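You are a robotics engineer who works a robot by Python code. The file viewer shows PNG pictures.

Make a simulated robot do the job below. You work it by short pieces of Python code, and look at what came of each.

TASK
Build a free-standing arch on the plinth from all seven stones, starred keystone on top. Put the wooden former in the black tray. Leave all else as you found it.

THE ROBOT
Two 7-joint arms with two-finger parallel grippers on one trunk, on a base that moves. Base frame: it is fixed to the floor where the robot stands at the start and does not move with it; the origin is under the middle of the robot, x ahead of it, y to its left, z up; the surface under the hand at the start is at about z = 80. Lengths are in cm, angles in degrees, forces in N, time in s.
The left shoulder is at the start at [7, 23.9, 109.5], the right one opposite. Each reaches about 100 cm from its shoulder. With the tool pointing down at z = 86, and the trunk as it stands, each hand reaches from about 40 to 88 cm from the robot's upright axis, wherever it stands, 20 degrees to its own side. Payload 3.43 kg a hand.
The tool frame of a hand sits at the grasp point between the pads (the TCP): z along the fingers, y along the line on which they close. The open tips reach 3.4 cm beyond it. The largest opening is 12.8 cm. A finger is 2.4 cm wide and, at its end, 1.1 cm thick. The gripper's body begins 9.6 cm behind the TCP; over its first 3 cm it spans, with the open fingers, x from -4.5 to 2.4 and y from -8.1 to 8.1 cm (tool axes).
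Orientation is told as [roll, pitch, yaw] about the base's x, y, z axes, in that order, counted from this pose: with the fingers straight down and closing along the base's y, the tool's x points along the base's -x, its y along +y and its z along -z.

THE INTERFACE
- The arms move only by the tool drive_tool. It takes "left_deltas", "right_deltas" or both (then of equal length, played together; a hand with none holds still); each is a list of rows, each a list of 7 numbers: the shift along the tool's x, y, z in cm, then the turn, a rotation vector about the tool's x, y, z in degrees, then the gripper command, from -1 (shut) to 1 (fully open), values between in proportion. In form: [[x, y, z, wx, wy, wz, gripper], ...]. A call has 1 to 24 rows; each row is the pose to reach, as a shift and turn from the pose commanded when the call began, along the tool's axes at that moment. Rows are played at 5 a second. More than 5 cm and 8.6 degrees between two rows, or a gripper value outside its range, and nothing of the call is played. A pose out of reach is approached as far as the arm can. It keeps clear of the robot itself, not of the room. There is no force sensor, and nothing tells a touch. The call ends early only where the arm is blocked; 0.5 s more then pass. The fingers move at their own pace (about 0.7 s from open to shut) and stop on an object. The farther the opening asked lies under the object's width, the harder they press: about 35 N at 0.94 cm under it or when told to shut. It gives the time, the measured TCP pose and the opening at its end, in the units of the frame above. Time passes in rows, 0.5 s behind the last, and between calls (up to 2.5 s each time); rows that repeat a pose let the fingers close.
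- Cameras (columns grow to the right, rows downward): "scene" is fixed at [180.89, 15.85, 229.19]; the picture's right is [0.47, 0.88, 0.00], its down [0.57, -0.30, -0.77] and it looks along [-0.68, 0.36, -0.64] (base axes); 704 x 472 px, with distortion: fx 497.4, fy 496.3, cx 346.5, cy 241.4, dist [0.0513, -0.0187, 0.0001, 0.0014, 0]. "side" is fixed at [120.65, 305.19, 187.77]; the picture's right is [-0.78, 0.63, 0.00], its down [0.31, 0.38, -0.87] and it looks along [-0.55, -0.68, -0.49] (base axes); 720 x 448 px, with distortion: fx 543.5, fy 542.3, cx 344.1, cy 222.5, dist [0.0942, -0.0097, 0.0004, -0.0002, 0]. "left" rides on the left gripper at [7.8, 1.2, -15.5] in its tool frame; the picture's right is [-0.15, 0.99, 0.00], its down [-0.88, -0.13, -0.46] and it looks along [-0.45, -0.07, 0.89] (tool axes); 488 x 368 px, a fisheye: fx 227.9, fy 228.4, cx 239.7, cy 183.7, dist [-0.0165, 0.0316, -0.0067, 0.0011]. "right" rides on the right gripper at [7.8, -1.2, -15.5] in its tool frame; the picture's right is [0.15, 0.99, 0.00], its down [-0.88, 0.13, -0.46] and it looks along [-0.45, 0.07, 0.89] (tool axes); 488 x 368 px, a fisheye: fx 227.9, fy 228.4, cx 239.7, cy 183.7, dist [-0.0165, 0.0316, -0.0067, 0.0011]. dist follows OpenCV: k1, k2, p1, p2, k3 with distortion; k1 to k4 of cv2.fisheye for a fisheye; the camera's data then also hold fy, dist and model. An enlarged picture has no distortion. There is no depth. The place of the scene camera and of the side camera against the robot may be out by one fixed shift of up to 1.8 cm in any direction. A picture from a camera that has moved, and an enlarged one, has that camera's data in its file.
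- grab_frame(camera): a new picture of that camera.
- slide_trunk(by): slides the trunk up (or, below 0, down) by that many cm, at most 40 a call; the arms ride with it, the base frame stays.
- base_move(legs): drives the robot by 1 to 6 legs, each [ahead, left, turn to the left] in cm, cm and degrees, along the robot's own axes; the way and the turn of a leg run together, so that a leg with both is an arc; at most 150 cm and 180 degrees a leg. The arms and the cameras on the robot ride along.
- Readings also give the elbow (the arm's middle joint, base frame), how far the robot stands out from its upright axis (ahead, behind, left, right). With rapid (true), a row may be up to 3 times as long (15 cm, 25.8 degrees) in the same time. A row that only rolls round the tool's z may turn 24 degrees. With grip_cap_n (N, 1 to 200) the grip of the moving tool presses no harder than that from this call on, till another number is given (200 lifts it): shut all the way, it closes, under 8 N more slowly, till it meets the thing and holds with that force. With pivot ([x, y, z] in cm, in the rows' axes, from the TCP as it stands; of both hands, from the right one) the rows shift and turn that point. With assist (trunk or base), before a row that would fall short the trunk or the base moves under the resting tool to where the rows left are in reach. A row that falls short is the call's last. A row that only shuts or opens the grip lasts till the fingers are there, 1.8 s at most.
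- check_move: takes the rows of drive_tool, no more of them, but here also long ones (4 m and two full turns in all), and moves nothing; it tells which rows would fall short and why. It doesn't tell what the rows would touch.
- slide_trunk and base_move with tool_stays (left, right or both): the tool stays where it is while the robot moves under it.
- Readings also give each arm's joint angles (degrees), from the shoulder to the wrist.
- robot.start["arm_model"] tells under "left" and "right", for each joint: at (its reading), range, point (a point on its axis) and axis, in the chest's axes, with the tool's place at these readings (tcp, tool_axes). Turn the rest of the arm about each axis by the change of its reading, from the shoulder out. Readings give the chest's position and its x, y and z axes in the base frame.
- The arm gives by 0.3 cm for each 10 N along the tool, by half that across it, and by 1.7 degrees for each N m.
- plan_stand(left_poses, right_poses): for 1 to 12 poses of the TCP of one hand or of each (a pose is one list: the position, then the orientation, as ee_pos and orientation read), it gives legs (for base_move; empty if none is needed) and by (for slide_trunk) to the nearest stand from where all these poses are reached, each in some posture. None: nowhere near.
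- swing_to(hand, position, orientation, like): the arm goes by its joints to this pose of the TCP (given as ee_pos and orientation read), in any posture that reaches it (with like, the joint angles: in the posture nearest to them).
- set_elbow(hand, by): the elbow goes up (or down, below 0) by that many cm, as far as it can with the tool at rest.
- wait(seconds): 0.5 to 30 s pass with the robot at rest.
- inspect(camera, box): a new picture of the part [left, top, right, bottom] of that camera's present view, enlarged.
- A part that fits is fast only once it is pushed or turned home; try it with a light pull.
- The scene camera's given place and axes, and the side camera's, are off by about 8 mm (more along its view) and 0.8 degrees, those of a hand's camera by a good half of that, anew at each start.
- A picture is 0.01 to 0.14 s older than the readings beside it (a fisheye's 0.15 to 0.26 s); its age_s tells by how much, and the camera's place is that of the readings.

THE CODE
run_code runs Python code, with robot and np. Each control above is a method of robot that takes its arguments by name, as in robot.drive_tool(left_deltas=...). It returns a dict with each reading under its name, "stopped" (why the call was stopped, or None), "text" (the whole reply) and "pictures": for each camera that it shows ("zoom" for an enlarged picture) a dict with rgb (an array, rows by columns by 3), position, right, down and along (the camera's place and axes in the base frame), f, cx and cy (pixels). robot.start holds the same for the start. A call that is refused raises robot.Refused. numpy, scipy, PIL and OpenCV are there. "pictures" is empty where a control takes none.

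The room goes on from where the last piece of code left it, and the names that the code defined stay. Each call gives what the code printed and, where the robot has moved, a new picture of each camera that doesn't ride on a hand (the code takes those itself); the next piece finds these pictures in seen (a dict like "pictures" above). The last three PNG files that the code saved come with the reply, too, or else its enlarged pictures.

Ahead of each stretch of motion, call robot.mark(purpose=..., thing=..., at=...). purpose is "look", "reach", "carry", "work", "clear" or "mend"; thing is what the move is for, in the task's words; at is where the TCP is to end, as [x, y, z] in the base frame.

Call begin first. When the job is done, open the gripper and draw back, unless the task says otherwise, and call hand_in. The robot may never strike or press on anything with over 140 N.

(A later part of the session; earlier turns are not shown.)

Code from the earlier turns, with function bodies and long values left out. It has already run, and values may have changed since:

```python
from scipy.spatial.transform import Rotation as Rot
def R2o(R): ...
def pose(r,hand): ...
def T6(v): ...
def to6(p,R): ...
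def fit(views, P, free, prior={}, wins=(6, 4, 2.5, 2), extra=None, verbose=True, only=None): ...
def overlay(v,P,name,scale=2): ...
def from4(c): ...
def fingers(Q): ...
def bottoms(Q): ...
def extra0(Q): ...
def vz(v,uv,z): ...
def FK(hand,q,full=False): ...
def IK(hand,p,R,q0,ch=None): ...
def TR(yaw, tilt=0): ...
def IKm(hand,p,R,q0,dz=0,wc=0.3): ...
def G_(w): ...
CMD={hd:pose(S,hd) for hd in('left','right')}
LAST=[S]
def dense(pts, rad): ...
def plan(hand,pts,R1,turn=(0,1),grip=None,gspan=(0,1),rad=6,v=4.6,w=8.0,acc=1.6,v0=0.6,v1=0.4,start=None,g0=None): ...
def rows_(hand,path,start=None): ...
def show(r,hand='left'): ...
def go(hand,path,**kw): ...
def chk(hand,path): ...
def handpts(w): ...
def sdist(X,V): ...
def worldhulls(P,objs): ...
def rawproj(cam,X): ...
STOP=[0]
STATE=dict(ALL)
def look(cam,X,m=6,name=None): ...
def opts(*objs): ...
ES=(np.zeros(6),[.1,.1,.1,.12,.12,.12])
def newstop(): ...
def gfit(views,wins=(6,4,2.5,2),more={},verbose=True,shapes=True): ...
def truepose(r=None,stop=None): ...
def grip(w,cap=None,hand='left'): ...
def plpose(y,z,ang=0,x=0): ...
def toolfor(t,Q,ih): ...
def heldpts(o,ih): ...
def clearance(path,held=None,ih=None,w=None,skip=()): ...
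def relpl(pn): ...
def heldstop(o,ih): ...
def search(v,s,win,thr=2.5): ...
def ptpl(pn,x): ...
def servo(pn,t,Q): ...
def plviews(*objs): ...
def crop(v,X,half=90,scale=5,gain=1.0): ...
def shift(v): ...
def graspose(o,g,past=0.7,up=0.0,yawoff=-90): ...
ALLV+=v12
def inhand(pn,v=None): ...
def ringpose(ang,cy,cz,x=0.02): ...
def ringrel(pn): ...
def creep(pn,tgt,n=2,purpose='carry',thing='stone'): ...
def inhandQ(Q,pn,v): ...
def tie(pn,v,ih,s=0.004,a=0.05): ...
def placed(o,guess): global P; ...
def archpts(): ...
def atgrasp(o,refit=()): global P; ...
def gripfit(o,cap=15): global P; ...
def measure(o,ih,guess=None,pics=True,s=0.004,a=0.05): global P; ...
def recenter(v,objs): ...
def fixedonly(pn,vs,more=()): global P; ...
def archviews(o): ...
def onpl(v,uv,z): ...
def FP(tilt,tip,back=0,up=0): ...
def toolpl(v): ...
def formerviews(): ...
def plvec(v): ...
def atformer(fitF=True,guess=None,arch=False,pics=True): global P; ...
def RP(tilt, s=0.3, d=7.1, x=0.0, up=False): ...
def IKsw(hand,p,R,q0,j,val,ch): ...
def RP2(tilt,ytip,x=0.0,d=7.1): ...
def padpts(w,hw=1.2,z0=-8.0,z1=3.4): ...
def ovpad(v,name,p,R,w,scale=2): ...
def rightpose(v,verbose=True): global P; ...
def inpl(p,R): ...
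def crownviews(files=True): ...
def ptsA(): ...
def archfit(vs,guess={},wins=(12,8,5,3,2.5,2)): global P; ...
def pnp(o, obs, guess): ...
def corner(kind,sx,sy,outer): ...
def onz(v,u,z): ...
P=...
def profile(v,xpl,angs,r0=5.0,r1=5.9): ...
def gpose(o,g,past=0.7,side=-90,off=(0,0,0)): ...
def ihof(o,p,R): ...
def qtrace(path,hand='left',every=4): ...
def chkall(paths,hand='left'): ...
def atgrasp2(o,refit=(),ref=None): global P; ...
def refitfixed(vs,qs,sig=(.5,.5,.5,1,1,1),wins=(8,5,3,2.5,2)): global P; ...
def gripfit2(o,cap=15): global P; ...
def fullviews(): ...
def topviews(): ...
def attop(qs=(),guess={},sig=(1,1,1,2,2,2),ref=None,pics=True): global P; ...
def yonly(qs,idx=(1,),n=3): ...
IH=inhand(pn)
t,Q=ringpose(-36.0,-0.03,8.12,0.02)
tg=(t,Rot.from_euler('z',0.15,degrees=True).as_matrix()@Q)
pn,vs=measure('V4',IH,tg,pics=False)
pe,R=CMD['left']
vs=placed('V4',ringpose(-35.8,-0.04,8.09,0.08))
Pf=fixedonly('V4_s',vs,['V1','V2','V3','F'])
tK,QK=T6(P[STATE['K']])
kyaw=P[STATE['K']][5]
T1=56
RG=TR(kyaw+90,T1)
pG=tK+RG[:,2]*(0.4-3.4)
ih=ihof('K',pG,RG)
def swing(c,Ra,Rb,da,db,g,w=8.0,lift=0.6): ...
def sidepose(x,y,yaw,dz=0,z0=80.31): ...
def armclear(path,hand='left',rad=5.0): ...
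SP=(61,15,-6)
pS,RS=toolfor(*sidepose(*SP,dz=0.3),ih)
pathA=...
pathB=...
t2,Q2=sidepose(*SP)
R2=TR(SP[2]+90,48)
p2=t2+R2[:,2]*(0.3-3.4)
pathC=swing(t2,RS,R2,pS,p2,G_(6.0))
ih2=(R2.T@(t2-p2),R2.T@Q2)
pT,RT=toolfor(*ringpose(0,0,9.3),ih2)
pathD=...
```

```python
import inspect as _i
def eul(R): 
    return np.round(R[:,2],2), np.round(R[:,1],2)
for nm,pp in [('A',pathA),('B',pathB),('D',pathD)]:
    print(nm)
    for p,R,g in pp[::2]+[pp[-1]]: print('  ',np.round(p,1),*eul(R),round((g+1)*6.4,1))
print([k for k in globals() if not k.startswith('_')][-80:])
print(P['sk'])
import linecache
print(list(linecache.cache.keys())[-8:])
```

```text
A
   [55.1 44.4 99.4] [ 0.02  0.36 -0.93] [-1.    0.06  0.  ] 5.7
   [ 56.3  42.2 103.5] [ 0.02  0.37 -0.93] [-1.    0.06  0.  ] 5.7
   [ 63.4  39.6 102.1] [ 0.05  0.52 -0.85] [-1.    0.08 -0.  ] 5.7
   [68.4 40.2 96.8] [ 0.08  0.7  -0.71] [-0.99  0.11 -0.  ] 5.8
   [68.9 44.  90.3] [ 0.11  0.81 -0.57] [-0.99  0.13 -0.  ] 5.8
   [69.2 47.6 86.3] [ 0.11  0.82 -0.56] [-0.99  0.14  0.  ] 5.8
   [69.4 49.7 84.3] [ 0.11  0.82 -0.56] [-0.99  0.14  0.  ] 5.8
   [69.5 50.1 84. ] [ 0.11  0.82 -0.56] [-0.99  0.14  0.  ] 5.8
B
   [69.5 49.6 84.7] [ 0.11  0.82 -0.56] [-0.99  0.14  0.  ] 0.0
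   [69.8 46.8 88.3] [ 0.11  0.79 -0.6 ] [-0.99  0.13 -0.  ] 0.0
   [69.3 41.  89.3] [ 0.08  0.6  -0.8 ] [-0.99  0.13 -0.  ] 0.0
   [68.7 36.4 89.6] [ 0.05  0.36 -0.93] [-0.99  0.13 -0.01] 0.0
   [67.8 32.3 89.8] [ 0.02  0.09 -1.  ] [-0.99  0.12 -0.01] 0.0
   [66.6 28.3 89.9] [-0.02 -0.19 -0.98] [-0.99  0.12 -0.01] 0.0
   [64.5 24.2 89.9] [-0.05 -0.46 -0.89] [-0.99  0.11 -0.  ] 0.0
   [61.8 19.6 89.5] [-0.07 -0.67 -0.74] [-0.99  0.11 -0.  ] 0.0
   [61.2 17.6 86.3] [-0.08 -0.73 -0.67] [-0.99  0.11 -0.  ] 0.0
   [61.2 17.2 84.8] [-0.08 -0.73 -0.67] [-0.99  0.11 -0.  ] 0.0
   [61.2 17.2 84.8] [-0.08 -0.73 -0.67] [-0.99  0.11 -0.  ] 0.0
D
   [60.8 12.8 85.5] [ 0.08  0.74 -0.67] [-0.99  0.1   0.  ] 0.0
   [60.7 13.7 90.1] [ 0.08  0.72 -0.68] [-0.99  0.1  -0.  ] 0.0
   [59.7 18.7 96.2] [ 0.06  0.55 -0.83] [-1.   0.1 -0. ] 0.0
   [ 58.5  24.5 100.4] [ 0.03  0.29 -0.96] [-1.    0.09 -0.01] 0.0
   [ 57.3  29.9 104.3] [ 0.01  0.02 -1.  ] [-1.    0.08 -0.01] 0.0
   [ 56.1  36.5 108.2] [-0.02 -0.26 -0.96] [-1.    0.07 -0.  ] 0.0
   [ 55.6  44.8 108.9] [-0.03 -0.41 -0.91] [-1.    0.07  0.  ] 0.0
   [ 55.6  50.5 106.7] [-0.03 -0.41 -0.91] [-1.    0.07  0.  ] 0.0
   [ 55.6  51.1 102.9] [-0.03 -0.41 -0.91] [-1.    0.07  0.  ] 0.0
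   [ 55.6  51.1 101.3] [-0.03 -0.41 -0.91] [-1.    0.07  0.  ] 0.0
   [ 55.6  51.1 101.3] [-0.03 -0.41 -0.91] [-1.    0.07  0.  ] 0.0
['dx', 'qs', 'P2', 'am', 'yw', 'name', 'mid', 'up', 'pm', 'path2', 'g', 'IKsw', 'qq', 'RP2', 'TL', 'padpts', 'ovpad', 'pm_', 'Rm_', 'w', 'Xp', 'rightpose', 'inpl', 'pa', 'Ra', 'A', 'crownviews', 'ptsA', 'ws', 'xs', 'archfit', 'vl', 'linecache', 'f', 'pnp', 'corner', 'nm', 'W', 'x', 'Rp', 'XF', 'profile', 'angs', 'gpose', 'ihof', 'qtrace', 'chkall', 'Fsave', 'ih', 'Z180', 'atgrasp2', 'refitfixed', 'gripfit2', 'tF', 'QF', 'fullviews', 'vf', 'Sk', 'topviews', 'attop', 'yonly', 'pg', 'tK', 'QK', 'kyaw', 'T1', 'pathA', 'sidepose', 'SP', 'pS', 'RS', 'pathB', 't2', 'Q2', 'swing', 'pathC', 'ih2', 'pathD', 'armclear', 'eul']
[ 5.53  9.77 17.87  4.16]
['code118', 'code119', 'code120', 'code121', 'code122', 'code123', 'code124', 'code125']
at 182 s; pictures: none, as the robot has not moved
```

```python
pe,R=CMD['left']
for SP in [(61,10.5,-15),(62,11,-20),(61,12,-10)]:
    print('SP',SP)
    pS,RS=toolfor(*sidepose(*SP,dz=0.3),ih)
    pathB=plan('left',[pG+[0.5,-3,5],np.array([68,30,90.]),pS+[0,1.5,5],pS],RS,turn=(0.1,0.93),rad=[3,10,3],v=4.2,acc=1.0,v0=0.4,v1=0.2,w=8.2,start=(pG,RG),g0=-1)
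    t2,Q2=sidepose(*SP);R2=TR(SP[2]+90,48);p2=t2+R2[:,2]*(0.3-3.4)
    pathC=swing(t2,RS,R2,pS,p2,G_(6.0))
    ih2=(R2.T@(t2-p2),R2.T@Q2);pT,RT=toolfor(*ringpose(0,0,9.3),ih2)
    pathD=plan('left',[p2+[0,1,8],plpose(-12,28,0,1)[0],pT+[0,0,6.5],pT],RT,turn=(0.08,0.75),rad=[5,8,3.5],v=4.4,acc=1.0,v0=0.4,v1=0.2,w=8.2,start=(p2,R2),g0=-1)
    chkall([pathA,pathB,pathC,pathD]);armclear(pathA+pathB+pathC+pathD);qtrace(pathA+pathB+pathC+pathD,every=6)
print(LAST[0]['text'])
```

```text
SP (61, 10.5, -15)
69 rows: every row is in reach
arm clearance [9.0, 11.0, 14.0, 14.0, 15.0, 15.0, 13.0, 10.0, 8.0, 7.0, 6.0, 6.0, 6.0, 6.0, 6.0, 7.0, 7.0, 9.0, 10.0, 11.0, 12.0, 13.0, 13.0, 13.0, 14.0, 14.0, 13.0, 11.0, 9.0, 8.0, 6.0, 5.0, 5.0, 4.0, 6.0, 8.0, 10.0, 12.0, 14.0, 17.0, 19.0, 21.0, 23.0, 25.0, 27.0, 28.0, 29.0, 30.0, 31.0, 32.0, 32.0, 33.0, 33.0, 31.0, 28.0, 25.0, 23.0, 21.0, 19.0, 18.0, 17.0, 17.0, 17.0, 16.0, 14.0, 12.0, 11.0, 10.0, 9.0]
0 [55.1 44.4 99.4] [ 114.   58. -119.  111.   84.  -93.  137.] 0.0 elbow [ 31.  59. 128.] wrist [ 55.  36. 121.]
6 [68.4 40.2 96.8] [ 105.   33. -125.   89.   73.  -97.  138.] 0.0 elbow [ 44.  44. 127.] wrist [ 66.  24. 114.]
12 [69.4 49.7 84.3] [  93.   32. -134.   78.   59.  -88.  140.] 0.0 elbow [ 45.  44. 119.] wrist [67. 30. 98.]
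18 [69.2 40.7 89.3] [  99.   33. -125.   84.   72.  -88.  135.] 0.0 elbow [ 44.  45. 123.] wrist [ 67.  26. 107.]
24 [66.5 26.9 89.9] [  93.   41. -106.   84.  102.  -75.  118.] 0.0 elbow [ 41.  49. 121.] wrist [ 68.  30. 113.]
30 [61.6 13.6 87.7] [ 75.  43. -90.  84. 128. -62. 100.] 0.0 elbow [ 40.  50. 111.] wrist [ 66.  30. 104.]
36 [61.4 12.  85.6] [ 82.  39. -99.  90. 113. -59. 116.] 0.0 elbow [ 42.  48. 114.] wrist [ 65.  24. 106.]
42 [60.8  9.8 86.1] [  97.   18. -116.   96.   89.  -76.  152.] 0.0 elbow [ 49.  34. 123.] wrist [ 60.   5. 109.]
48 [60.4  8.3 84.6] [  95.   -5. -129.   84.   85.  -97.  163.] 0.0 elbow [ 50.  17. 121.] wrist [ 56.  -9. 100.]
54 [59.  17.7 97.7] [ 110.   21. -119.  106.   91.  -90.  158.] 0.0 elbow [ 46.  36. 132.] wrist [ 56.   7. 119.]
60 [ 55.9  37.2 108.6] [ 114.   64. -106.   99.  117.  -85.  119.] 0.0 elbow [ 27.  61. 127.] wrist [ 56.  45. 131.]
66 [ 55.6  51.1 102.8] [ 108.   72. -107.   83.  120.  -88.   96.] 0.0 elbow [ 23.  64. 124.] wrist [ 56.  61. 124.]
68 [ 55.6  51.1 101.3] [ 107.   72. -108.   84.  119.  -87.   95.] 0.0 elbow [ 23.  64. 123.] wrist [ 56.  61. 123.]
SP (62, 11, -20)
69 rows: every row is in reach
arm clearance [9.0, 11.0, 14.0, 14.0, 15.0, 15.0, 13.0, 10.0, 8.0, 7.0, 6.0, 6.0, 6.0, 6.0, 6.0, 7.0, 7.0, 9.0, 10.0, 11.0, 12.0, 13.0, 13.0, 14.0, 14.0, 14.0, 13.0, 11.0, 10.0, 8.0, 6.0, 5.0, 5.0, 5.0, 6.0, 8.0, 10.0, 12.0, 14.0, 17.0, 19.0, 21.0, 23.0, 24.0, 26.0, 28.0, 29.0, 30.0, 31.0, 31.0, 32.0, 32.0, 32.0, 30.0, 27.0, 25.0, 23.0, 21.0, 19.0, 18.0, 17.0, 17.0, 17.0, 16.0, 14.0, 12.0, 11.0, 10.0, 9.0]
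0 [55.1 44.4 99.4] [ 114.   58. -119.  111.   84.  -93.  137.] 0.0 elbow [ 31.  59. 128.] wrist [ 55.  36. 121.]
6 [68.4 40.2 96.8] [ 105.   33. -125.   89.   73.  -97.  138.] 0.0 elbow [ 44.  44. 127.] wrist [ 66.  24. 114.]
12 [69.4 49.7 84.3] [  93.   32. -134.   78.   59.  -88.  140.] 0.0 elbow [ 45.  44. 119.] wrist [67. 30. 98.]
18 [69.2 40.8 89.3] [  99.   33. -126.   84.   72.  -88.  134.] 0.0 elbow [ 44.  45. 123.] wrist [ 67.  26. 107.]
24 [66.9 27.3 89.9] [  93.   40. -106.   82.  103.  -77.  114.] 0.0 elbow [ 42.  49. 121.] wrist [ 69.  30. 113.]
30 [62.8 14.  87.7] [ 76.  40. -90.  77. 130. -69.  94.] 0.0 elbow [ 41.  48. 111.] wrist [ 69.  30. 104.]
36 [62.5 12.4 85.6] [ 82.  37. -98.  84. 116. -64. 108.] 0.0 elbow [ 43.  47. 114.] wrist [ 67.  24. 106.]
42 [61.8 10.3 86.1] [  96.   19. -116.   95.   88.  -76.  146.] 0.0 elbow [ 48.  35. 123.] wrist [ 60.   6. 109.]
48 [61.2  8.8 84.6] [  95.   -4. -129.   87.   81.  -96.  161.] 0.0 elbow [ 50.  18. 121.] wrist [ 55.  -8. 100.]
54 [59.5 18.1 97.8] [ 110.   22. -119.  107.   89.  -90.  155.] 0.0 elbow [ 46.  37. 132.] wrist [ 56.   8. 119.]
60 [ 56.   37.2 108.6] [ 114.   64. -106.  100.  117.  -85.  119.] 0.0 elbow [ 27.  61. 127.] wrist [ 56.  45. 131.]
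66 [ 55.6  51.1 102.8] [ 108.   72. -107.   83.  120.  -88.   96.] 0.0 elbow [ 23.  64. 124.] wrist [ 56.  61. 124.]
68 [ 55.6  51.1 101.3] [ 107.   72. -108.   84.  119.  -87.   95.] 0.0 elbow [ 23.  64. 123.] wrist [ 56.  61. 123.]
SP (61, 12, -10)
69 rows: every row is in reach
arm clearance [9.0, 11.0, 14.0, 14.0, 15.0, 15.0, 13.0, 10.0, 8.0, 7.0, 6.0, 6.0, 6.0, 6.0, 6.0, 7.0, 7.0, 9.0, 10.0, 11.0, 12.0, 12.0, 13.0, 13.0, 13.0, 13.0, 12.0, 11.0, 9.0, 7.0, 5.0, 5.0, 4.0, 4.0, 5.0, 7.0, 10.0, 12.0, 14.0, 16.0, 19.0, 21.0, 23.0, 24.0, 26.0, 27.0, 29.0, 30.0, 30.0, 31.0, 31.0, 32.0, 32.0, 30.0, 27.0, 24.0, 22.0, 20.0, 19.0, 18.0, 17.0, 17.0, 16.0, 16.0, 14.0, 12.0, 11.0, 10.0, 9.0]
0 [55.1 44.4 99.4] [ 114.   58. -119.  111.   84.  -93.  137.] 0.0 elbow [ 31.  59. 128.] wrist [ 55.  36. 121.]
6 [68.4 40.2 96.8] [ 105.   33. -125.   89.   73.  -97.  138.] 0.0 elbow [ 44.  44. 127.] wrist [ 66.  24. 114.]
12 [69.4 49.7 84.3] [  93.   32. -134.   78.   59.  -88.  140.] 0.0 elbow [ 45.  44. 119.] wrist [67. 30. 98.]
18 [69.3 41.  89.3] [  99.   33. -125.   84.   72.  -88.  136.] 0.0 elbow [ 44.  45. 123.] wrist [ 67.  26. 107.]
24 [66.6 27.8 89.9] [  94.   42. -106.   85.  101.  -74.  121.] 0.0 elbow [ 41.  50. 121.] wrist [ 67.  31. 113.]
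30 [61.4 15.1 87.7] [ 75.  46. -91.  87. 127. -58. 104.] 0.0 elbow [ 38.  52. 111.] wrist [ 64.  32. 104.]
36 [61.3 13.5 85.6] [ 82.  41. -99.  92. 112. -56. 120.] 0.0 elbow [ 41.  50. 114.] wrist [ 63.  26. 106.]
42 [60.9 11.3 86.1] [  97.   20. -116.   96.   89.  -76.  155.] 0.0 elbow [ 48.  35. 123.] wrist [ 60.   7. 109.]
48 [60.6  9.7 84.6] [  94.   -4. -129.   82.   87.  -98.  164.] 0.0 elbow [ 50.  18. 121.] wrist [ 58.  -8. 100.]
54 [59.1 18.7 97.7] [ 110.   22. -119.  104.   93.  -91.  159.] 0.0 elbow [ 46.  37. 132.] wrist [ 57.   8. 119.]
60 [ 55.9  37.5 108.6] [ 114.   64. -106.   99.  117.  -86.  119.] 0.0 elbow [ 27.  61. 127.] wrist [ 56.  45. 131.]
66 [ 55.6  51.1 102.8] [ 108.   72. -107.   83.  120.  -88.   96.] 0.0 elbow [ 23.  64. 124.] wrist [ 56.  61. 124.]
68 [ 55.6  51.1 101.3] [ 107.   72. -108.   84.  119.  -87.   95.] 0.0 elbow [ 23.  64. 123.] wrist [ 56.  61. 123.]
time: 182.1
left_ee_pos: [55.03, 44.92, 98.41]
left_orientation: [0.1, -21.3, 86.3]
left_opening: 5.68
left_joint angles: [113.5, 58.8, -119.4, 112.0, 83.0, -92.8, 136.9]
left_elbow: [30.14, 59.14, 127.75]
right_ee_pos: [48.76, -26.19, 110.01]
right_orientation: [0.2, -25.1, 19.6]
right_opening: 12.79
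right_joint angles: [105.9, 63.9, -83.8, 137.7, 89.3, -83.8, 55.5]
right_elbow: [27.57, -60.92, 125.7]
left joints allow a turn about the tool's z of: [310.0, -30.0]
trunk travel left (down, up): [-67.3, 26.7]
robot x, y, heading: [-0.14, 0.06, -0.2]
stands out: [61.5, 29.9, 67.5, 67.9]
chest position: [0.41, 0.02, 119.17]
chest axes: [[1.0, 0.0, -0.0034], [0.0, 1.0, -0.0003], [0.0034, 0.0003, 1.0]]
at 182 s; pictures: scene, side
```

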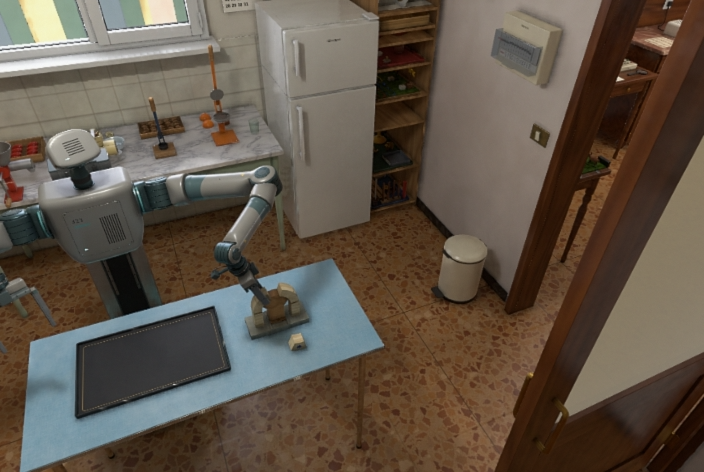

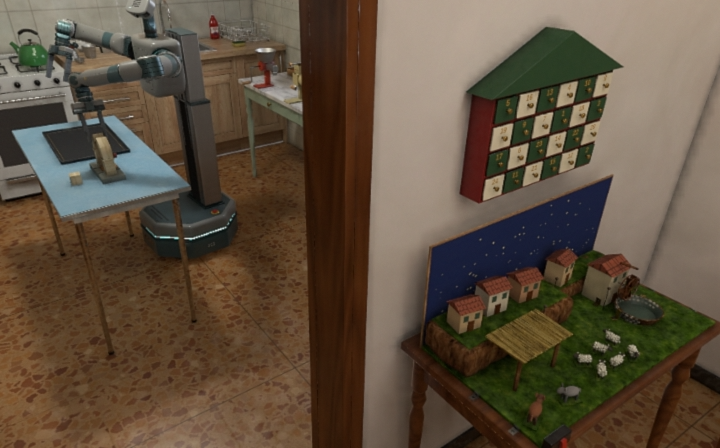

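```python
SP=(60.5,9,-18)
clearance(pathA)
robot.mark(purpose='mend',thing='starred keystone',at=[float(x) for x in pG])
r=go('left',pathA)
vs=atgrasp2('K',ref=['K'])
```

```text
14 rows V4:0.7/z95.8 V4:0.7/z97.7 V4:3.1/z99.9 V2:3.2/z99.4 V4:3.1/z98.5 V2:5.3/z96.7 A:6.4/z93.6 A:6.3/z90.3 V4:4.2/z87.4 K:2.6/z85.1 K:0.8/z83.4 K:0.8/z82.2 K:0.8/z81.4 K:0.8/z81.1
t 185.3 stopped None left [69.52 50.2  84.03] [0.4, -55.9, 82.0] open 5.68 q [88.0, 35.7, -123.7, 78.2, 52.3, -93.3, 136.3] chest [0.42, 0.0, 119.34]
   meas-cmd [0.07 0.11 0.07] [-0.07  0.24  0.11]
left81  K:188/0.26
e_left_81 [ 0.14 -0.19 -0.14  0.03 -0.01 -0.01] +- [0.01 0.03 0.01 0.12 0.1  0.12]
stone in hand frame [-0.06  0.2   3.07] [-60.18   0.1  -90.22]
at 185 s; pictures: scene, side, o1.png, o2.png, o3.png
```

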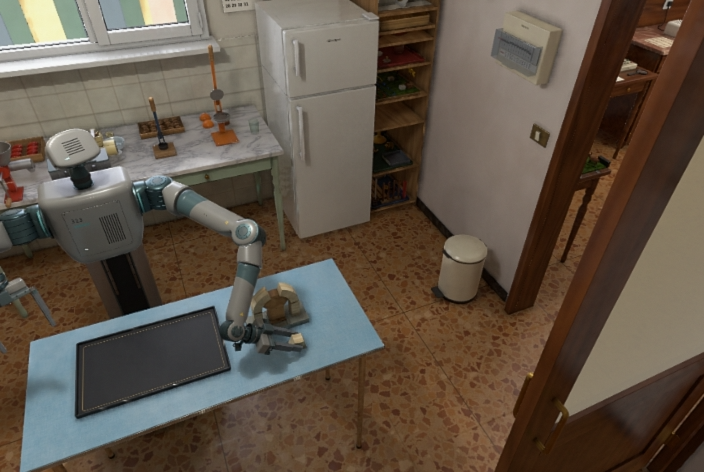

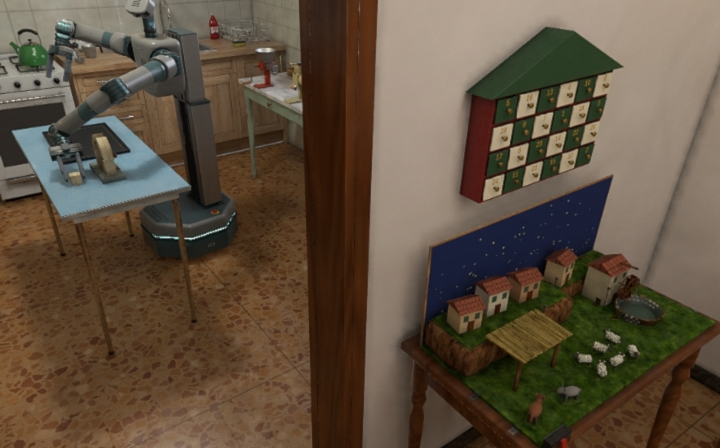

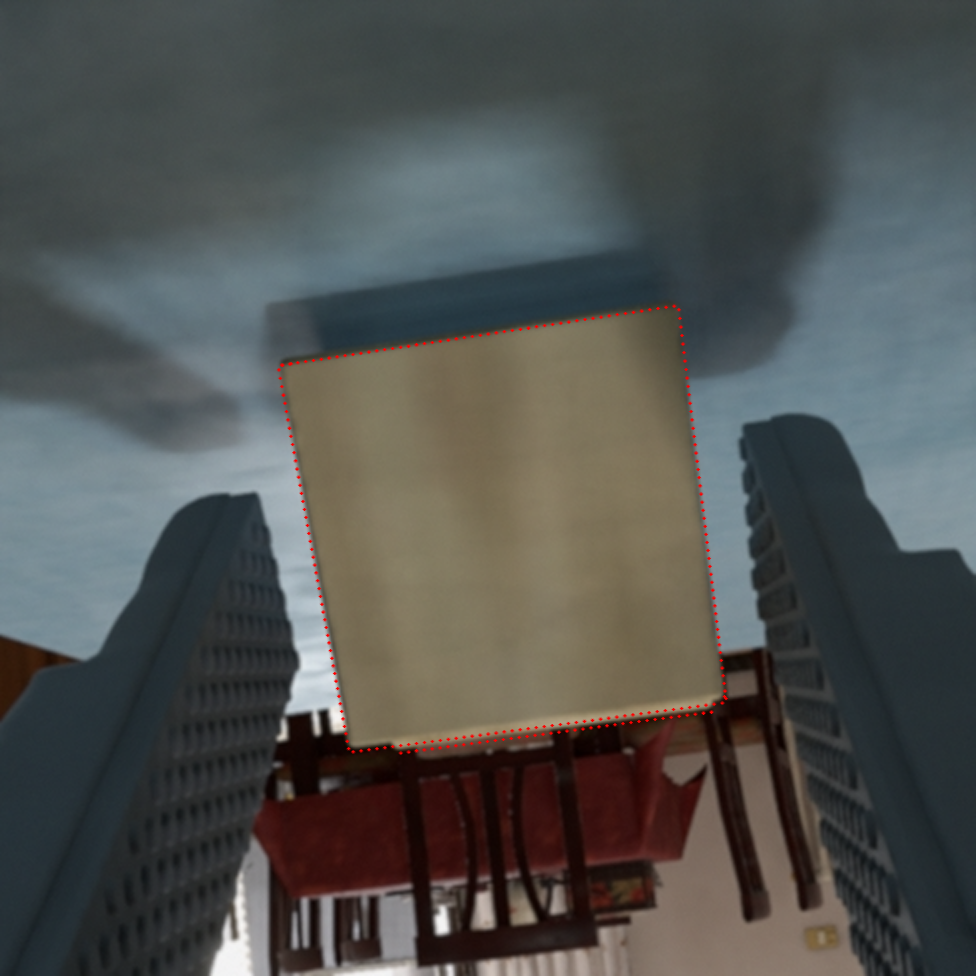

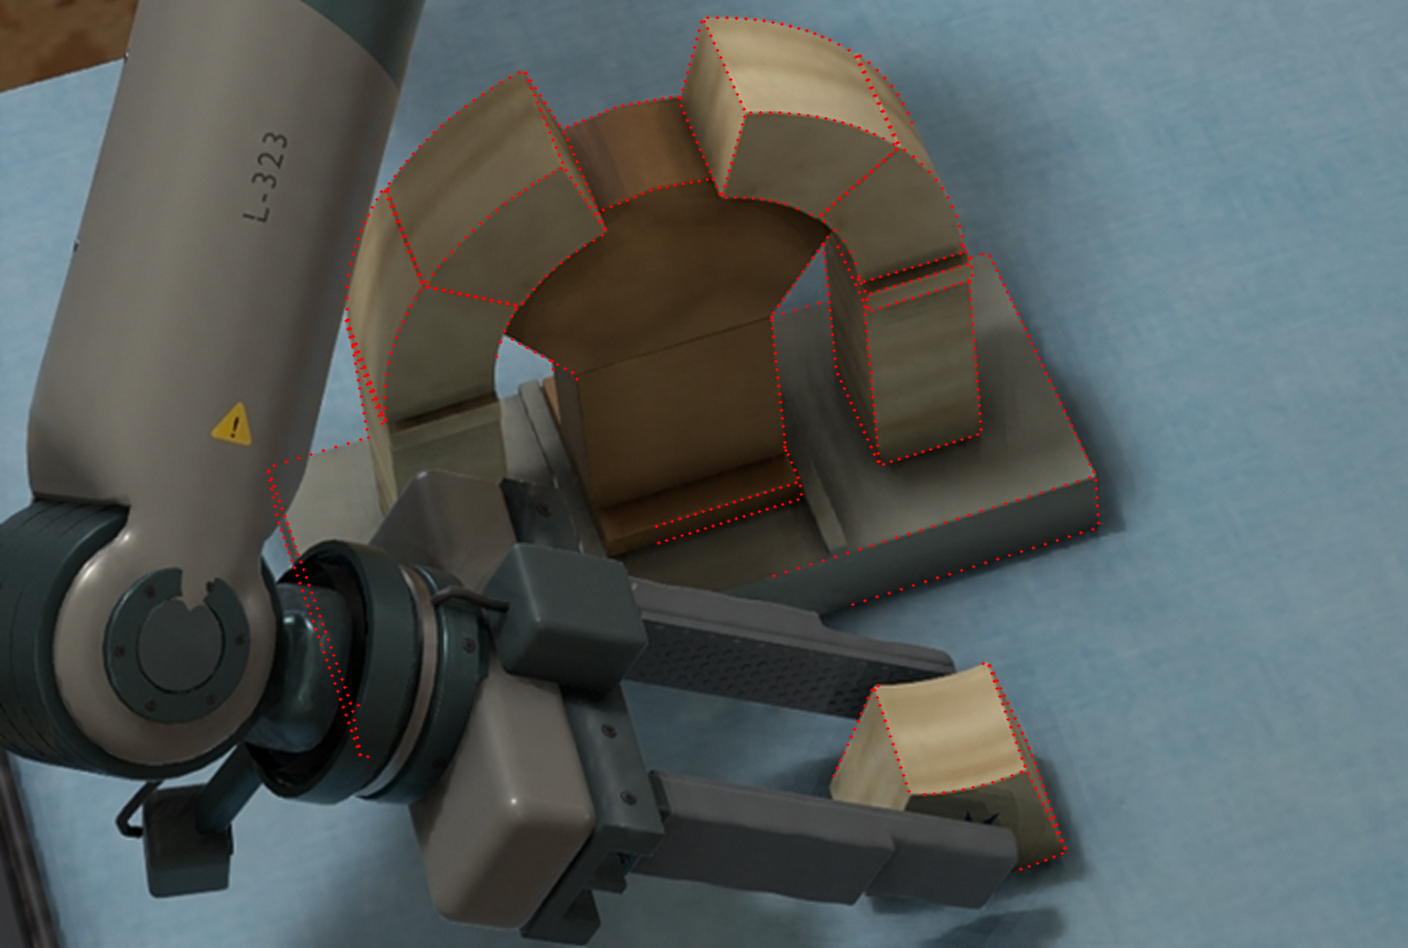

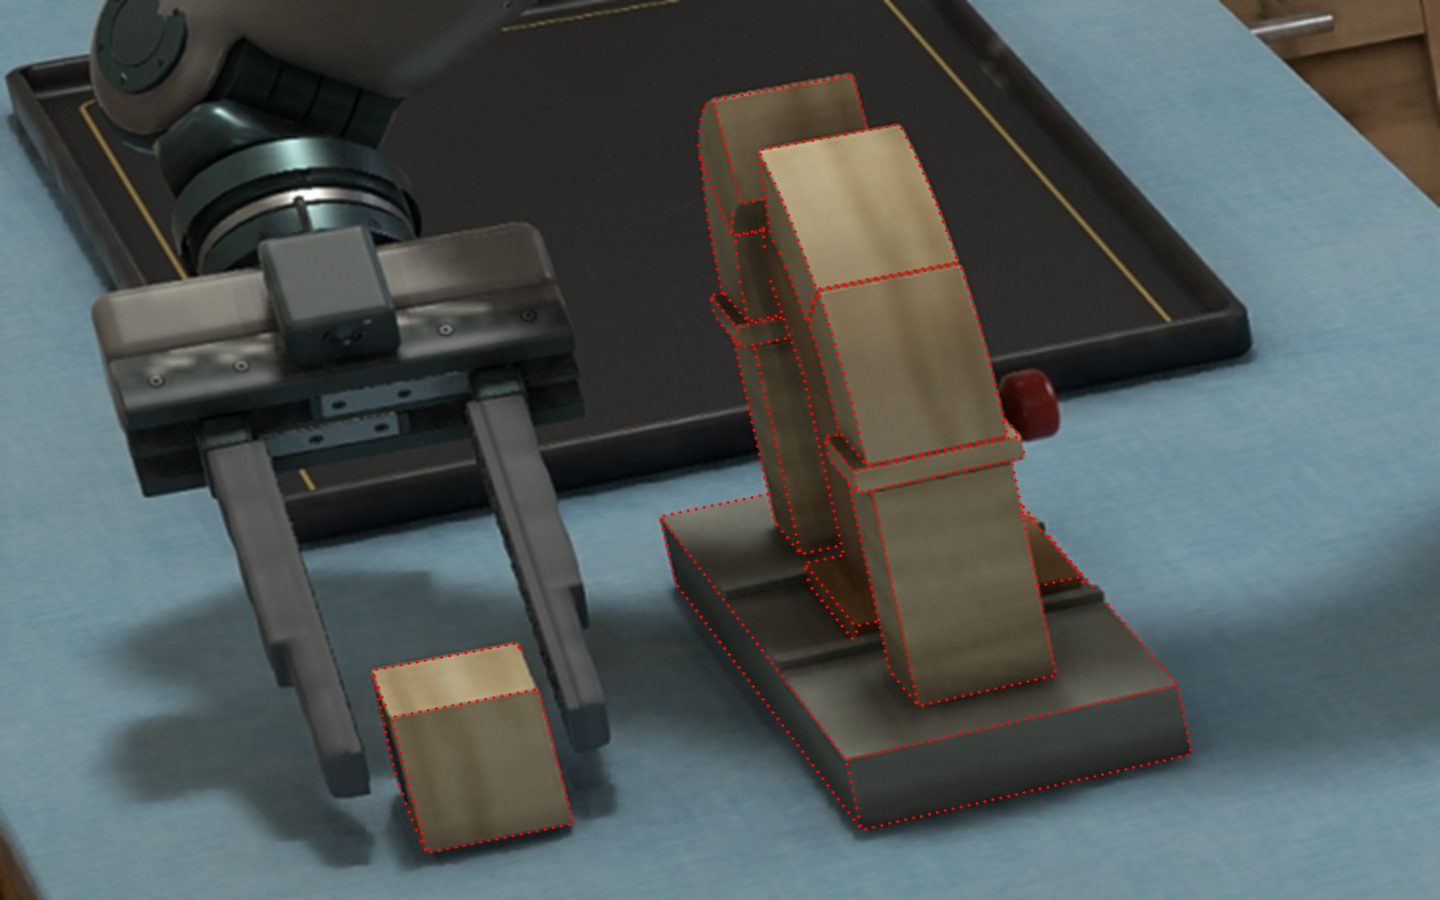

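```python
robot.mark(purpose='mend',thing='starred keystone',at=[float(x) for x in CMD['left'][0]])
IH=gripfit2('K')
pS,RS=toolfor(*sidepose(*SP,dz=0.25),IH);print(pS,R2o(RS),RS[:,2])
pathB=plan('left',[pG+[0.5,-3,5],np.array([68,30,90.]),pS+[0,1.5,5],pS],RS,turn=(0.1,0.93),rad=[3,10,3],v=4.2,acc=1.0,v0=0.4,v1=0.2,w=8.2)
clearance(pathB,'K',IH,w=4.2)
t2,Q2=sidepose(*SP);R2=TR(SP[2]+90,48);p2=t2+R2[:,2]*(0.3-3.4)
pathC=swing(t2,RS,R2,pS,p2,G_(6.0))
chkall([pathB,pathC]);armclear(pathB+pathC);qtrace(pathB+pathC,every=5)
```

```text
t 186.6 stopped None left [69.56 50.15 84.04] [0.6, -55.8, 81.7] open 4.2 q [88.0, 35.5, -123.7, 77.9, 52.4, -93.3, 136.1] chest [0.41, -0.01, 119.34]
   meas-cmd [0.11 0.06 0.08] [-0.15  0.36 -0.03]
left82  K:167/0.22
e_left_82 [ 0.05 -0.19 -0.2  -0.   -0.02  0.  ] +- [0.01 0.03 0.01 0.1  0.1  0.12]
in hand [-0.12  0.07  3.13] [-60.11   0.22 -90.39]
[61.27 11.1  84.95] [-0.21 47.76 71.42] [-0.23 -0.7  -0.67]
20 rows A:2.7/z80.4 A:2.9/z81.9 A:3.2/z83.9 V4:3.8/z84.4 V2:5.4/z84.0 PL:6.0/z83.6 PL:5.8/z83.3 PL:5.4/z83.1 PL:5.4/z83.0 PL:6.3/z83.0 A:9.0/z83.2 A:8.3/z83.4 A:9.5/z83.8 V4:10.3/z84.2 V4:11.1/z84.8 V4:11.9/z84.8 PL:13.9/z83.5 PL:14.4/z82.0 PL:14.7/z81.0 PL:14.9/z80.6
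35 rows: every row is in reach
arm clearance [6.0, 7.0, 7.0, 9.0, 10.0, 11.0, 12.0, 13.0, 14.0, 14.0, 14.0, 13.0, 11.0, 10.0, 8.0, 7.0, 5.0, 5.0, 4.0, 4.0, 5.0, 7.0, 9.0, 11.0, 12.0, 14.0, 16.0, 17.0, 19.0, 21.0, 23.0, 24.0, 26.0, 27.0, 28.0]
0 [69.5 49.7 84.7] [  88.   35. -124.   78.   53.  -93.  136.] 0.0 elbow [ 44.  46. 117.] wrist [67. 30. 98.]
5 [68.9 37.6 89.5] [  93.   36. -111.   85.   71.  -93.  131.] 0.0 elbow [ 43.  46. 120.] wrist [ 67.  25. 110.]
10 [66.3 26.  89.9] [ 87.  41. -95.  84.  97. -81. 118.] 0.0 elbow [ 41.  49. 118.] wrist [ 68.  29. 113.]
15 [61.7 13.5 89.5] [ 73.  41. -82.  84. 121. -70. 105.] 0.0 elbow [ 40.  49. 110.] wrist [ 67.  29. 106.]
20 [61.2 10.9 85.2] [ 70.  38. -84.  83. 117. -66. 105.] 0.0 elbow [ 41.  48. 108.] wrist [ 66.  26. 102.]
25 [60.7  9.4 86.3] [ 84.  30. -97.  95.  92. -72. 135.] 0.0 elbow [ 45.  43. 115.] wrist [ 62.  14. 109.]
30 [60.1  7.6 85.7] [  91.   11. -111.   94.   79.  -92.  157.] 0.0 elbow [ 50.  29. 119.] wrist [ 57.  -2. 107.]
34 [59.8  6.8 84.6] [  89.   -2. -121.   85.   76. -105.  162.] 0.0 elbow [ 50.  19. 117.] wrist [ 54. -10. 100.]
at 187 s; pictures: scene, side, o1.png
```

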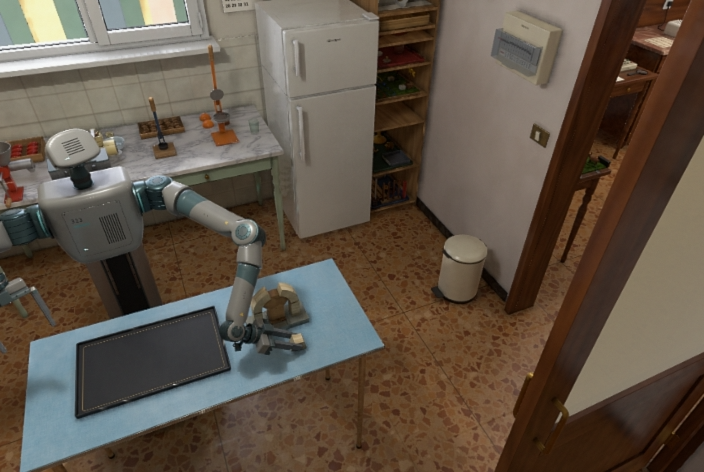

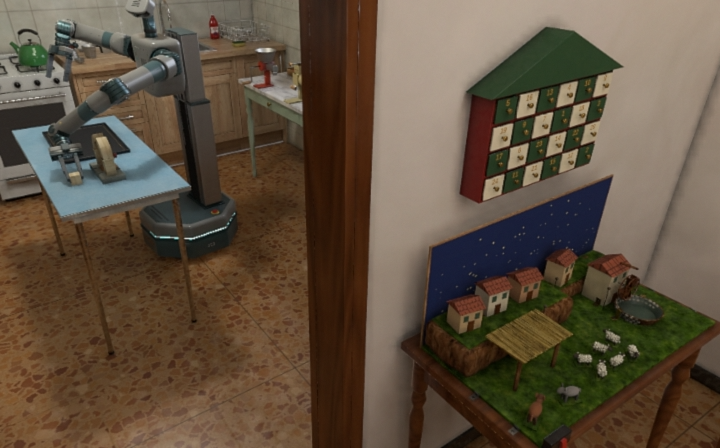

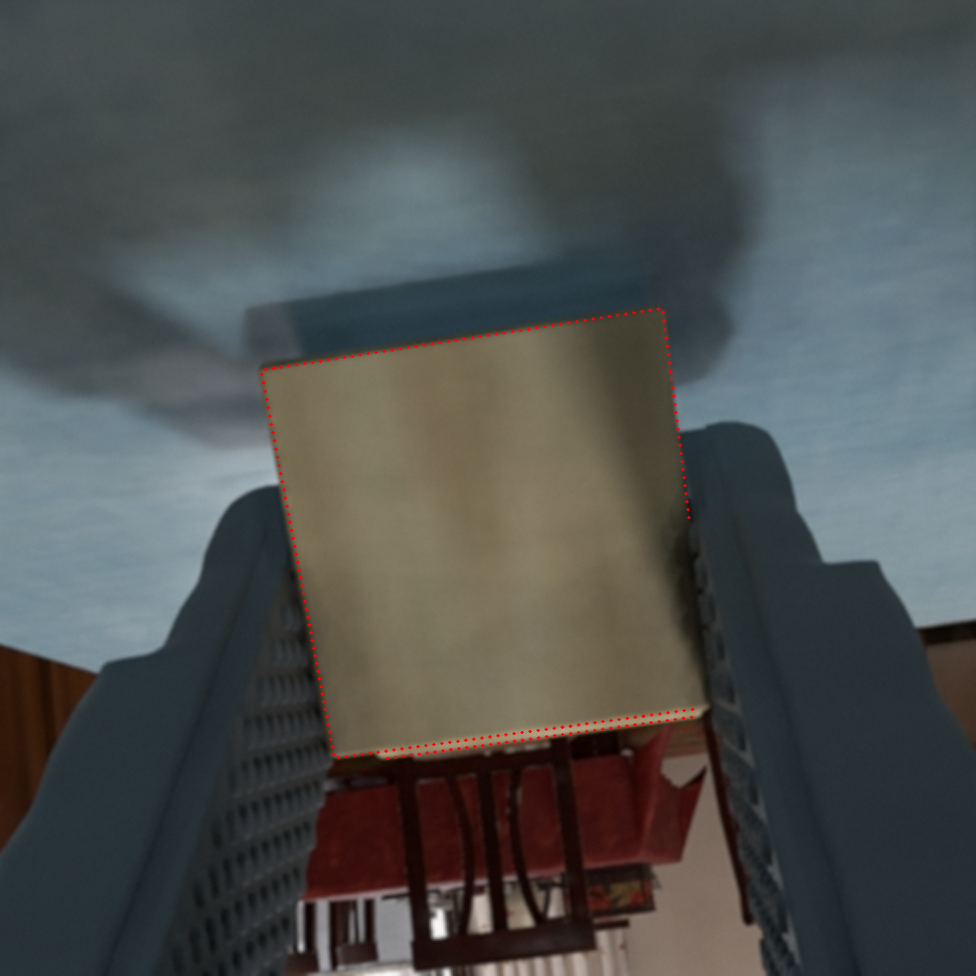

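```python
robot.mark(purpose='mend',thing='starred keystone',at=[float(x) for x in pS])
r=go('left',pathB)
k=newstop();pn='K_%d'%STOP[0];pm,Rm=pose(r,'left');P[pn]=to6(pm+Rm@IH[0],Rm@IH[1]);STATE['K']=pn
X=opts('K');vs=[look('left',X,m=30),look('scene',X,m=22),look('side',X,m=22)]
P=fit(vs[1:],P,{pn:range(6)},{pn:(P[pn].copy(),[.4,.4,.4,1,1,1])},wins=(16,12,8,5,3,2.5),verbose=True,only=['K'])
print(P[pn],'lowest',opts('K')[:,2].min())
for i,v in enumerate(vs): overlay(v,P,'o%d.png'%(i+1))
```

```text
t 191.2 stopped None left [61.42 11.09 84.98] [-0.4, 47.5, 71.4] open 4.2 q [68.4, 38.7, -82.0, 82.2, 120.9, -66.1, 101.2] chest [0.44, -0.04, 119.22]
   meas-cmd [ 0.15 -0.01  0.03] [ 0.21 -0.2   0.12]
scene83  K:65/0.25
side83  K:37/0.43
K_83 [ 60.81   9.24  82.63  72.31  -0.09 -18.12] +- [0.03 0.02 0.02 0.4  0.39 0.41]
[ 60.81   9.24  82.63  72.31  -0.09 -18.12] lowest 80.422425060527
at 191 s; pictures: scene, side, o1.png, o2.png, o3.png
```

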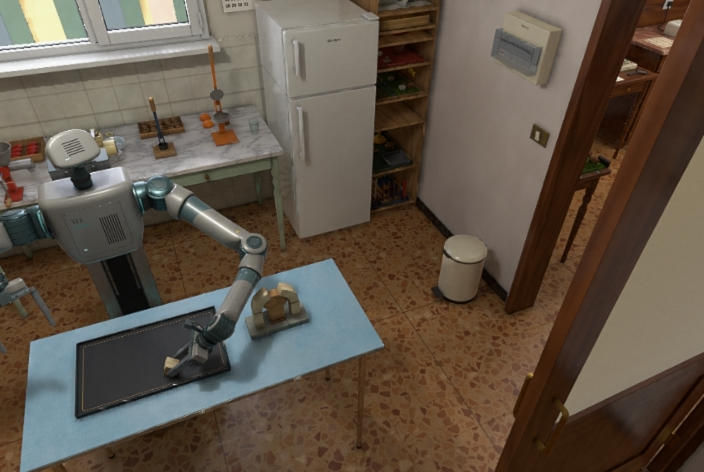

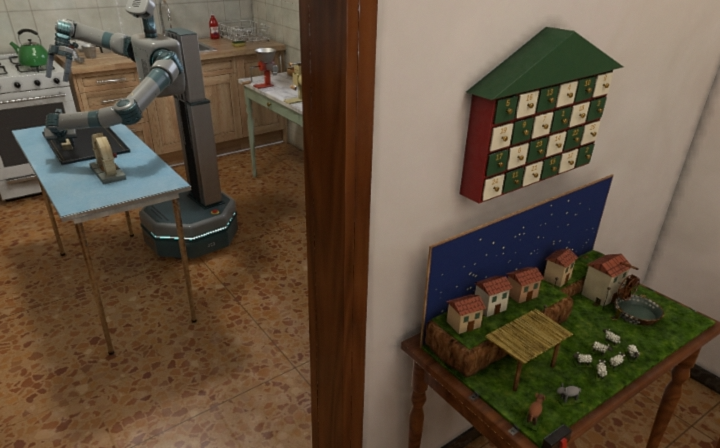

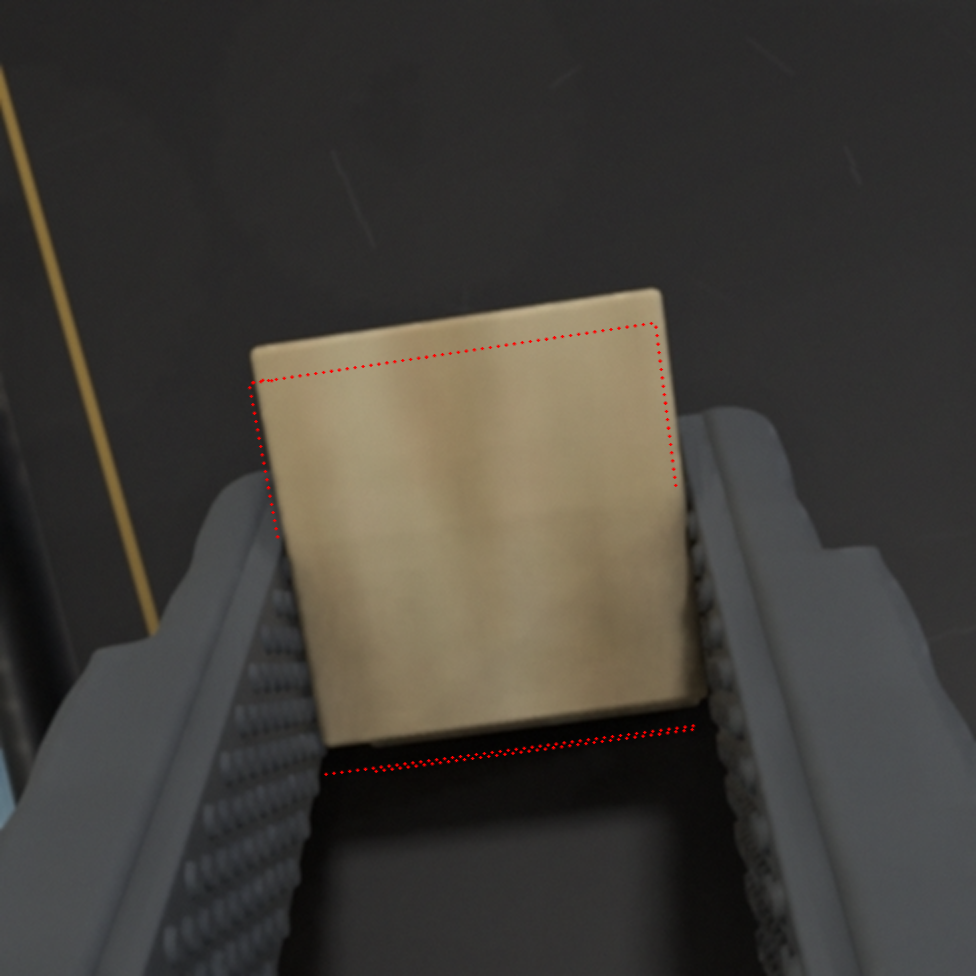

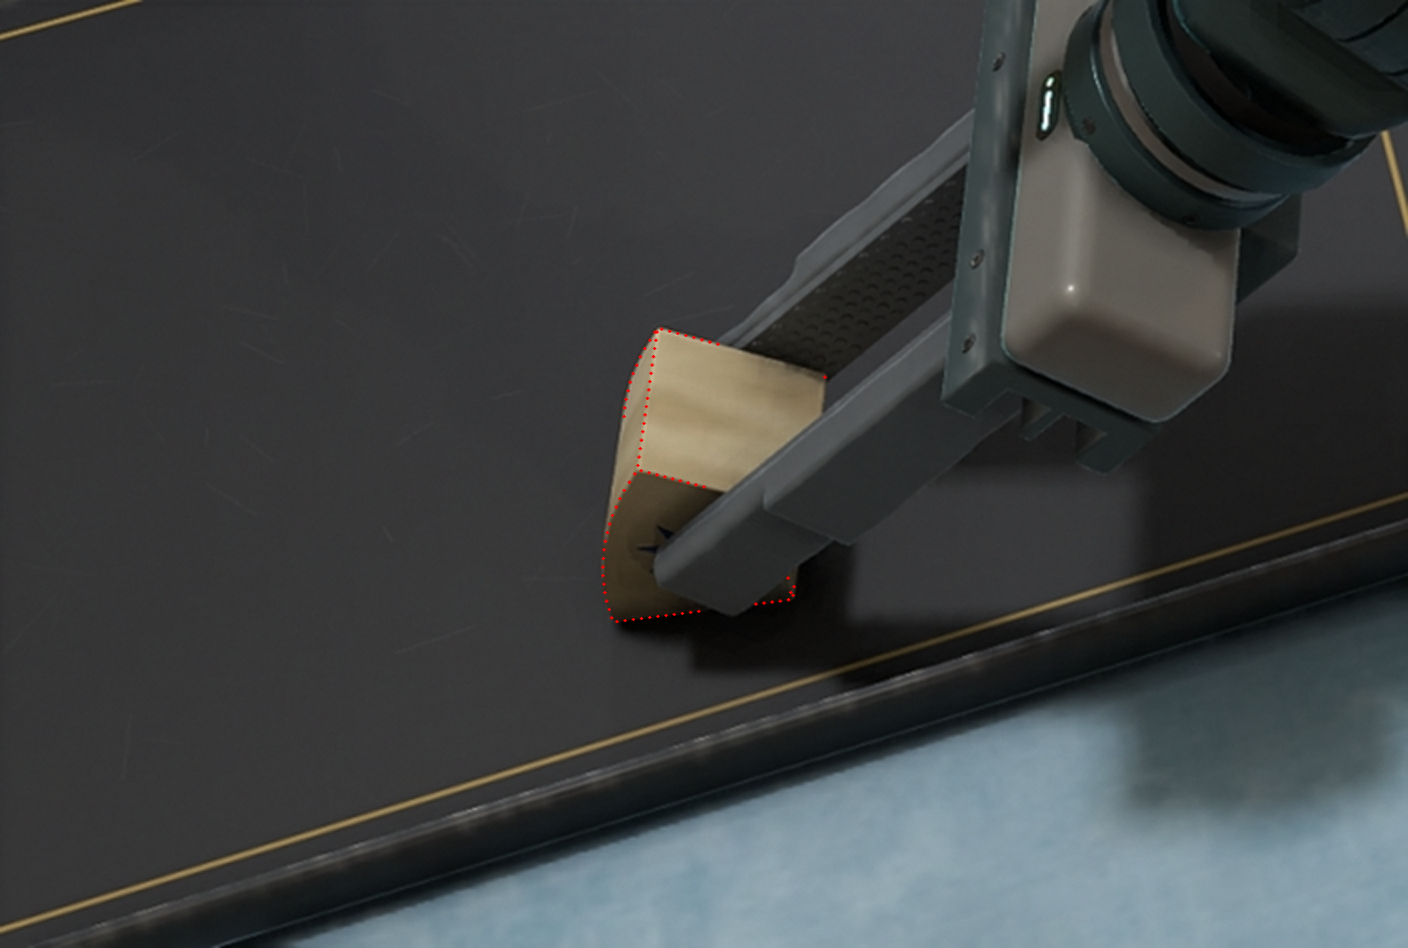

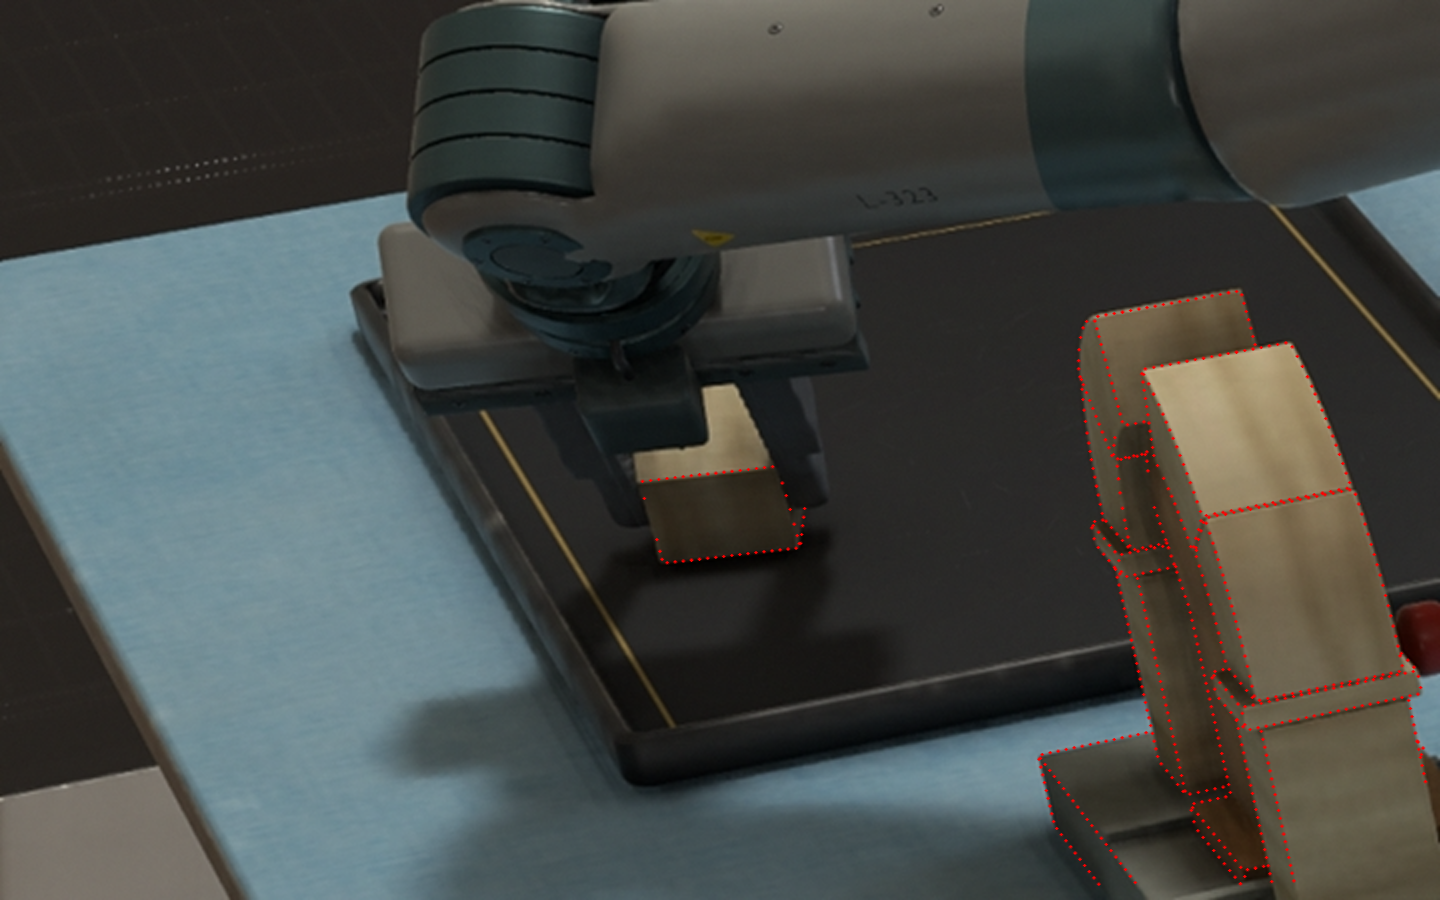

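```python
p,R=CMD['left'];pS2=p+[0,0,-0.1]
t2,Q2=sidepose(60.81,9.24,-18.1);P[STATE['K']]=to6(t2,Q2)
off=np.array([-0.25,-0.15,0.1])
R2=TR(-18.1+90,48);p2=t2+R2[:,2]*(0.4-3.4)+[-0.15,0,0]
pathC=swing(t2+off,R,R2,pS2,p2,G_(6.0))
clearance(pathC)
robot.mark(purpose='mend',thing='starred keystone',at=[float(x) for x in p2])
r=go('left',[(pS2,R,-1.0),(pS2,R,G_(6.0))])
r=go('left',pathC)
k=newstop();pn='K_%d'%STOP[0];P[pn]=P[STATE['K']].copy();STATE['K']=pn
X=opts('K');vs=[look('left',X,m=30),look('scene',X,m=22),look('side',X,m=22)]
P=fit(vs[1:],P,{pn:range(6)},{pn:(P[pn].copy(),[.4,.4,.4,1,1,1])},wins=(16,12,8,5,3,2.5),verbose=True,only=['K'])
P=fit(vs[:1],P,{k:range(6)},{k:ES},wins=(16,12,8,4,2.5,2),verbose=True,only=['K']);ALLV.extend(vs);print('stone in hand frame',inhand(pn)[0],Rot.from_matrix(inhand(pn)[1]).as_euler('xyz',degrees=True))
for i,v in enumerate(vs): overlay(v,P,'o%d.png'%(i+1))
```

```text
15 rows K:0.8/z81.8 K:0.8/z81.9 K:0.8/z82.0 K:0.8/z82.2 K:0.8/z82.4 K:0.8/z82.5 K:0.8/z82.7 K:0.8/z82.6 K:0.8/z82.4 K:0.8/z82.2 K:0.8/z82.0 K:0.8/z81.8 K:0.8/z81.6 K:0.8/z81.5 K:0.8/z81.3
t 191.8 stopped None left [61.33 10.91 84.87] [-0.3, 47.5, 71.4] open 6.0 q [68.4, 38.6, -82.0, 82.2, 120.9, -66.0, 101.3] chest [0.42, -0.04, 119.22]
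   meas-cmd [ 0.06 -0.19  0.02] [ 0.23 -0.14  0.05]
t 195.7 stopped None left [59.87  6.89 84.55] [0.1, -47.8, 71.6] open 6.0 q [90.9, -2.6, -121.7, 86.3, 77.6, -103.7, 162.1] chest [0.47, -0.22, 119.25]
   meas-cmd [-0.1  -0.23  0.04] [-0.17  0.13 -0.23]
scene84  K:85/0.21
side84  K:83/0.23
K_84 [ 60.71   9.28  82.46  72.02  -0.02 -18.26] +- [0.02 0.02 0.02 0.41 0.32 0.33]
left84  K:162/0.75
e_left_84 [-0.07 -0.21 -0.12 -0.02 -0.02  0.01] +- [0.02 0.04 0.01 0.12 0.1  0.12]
stone in hand frame [-0.17  0.09  3.21] [-155.68   -0.06  -89.98]
at 196 s; pictures: scene, side, o1.png, o2.png, o3.png
```

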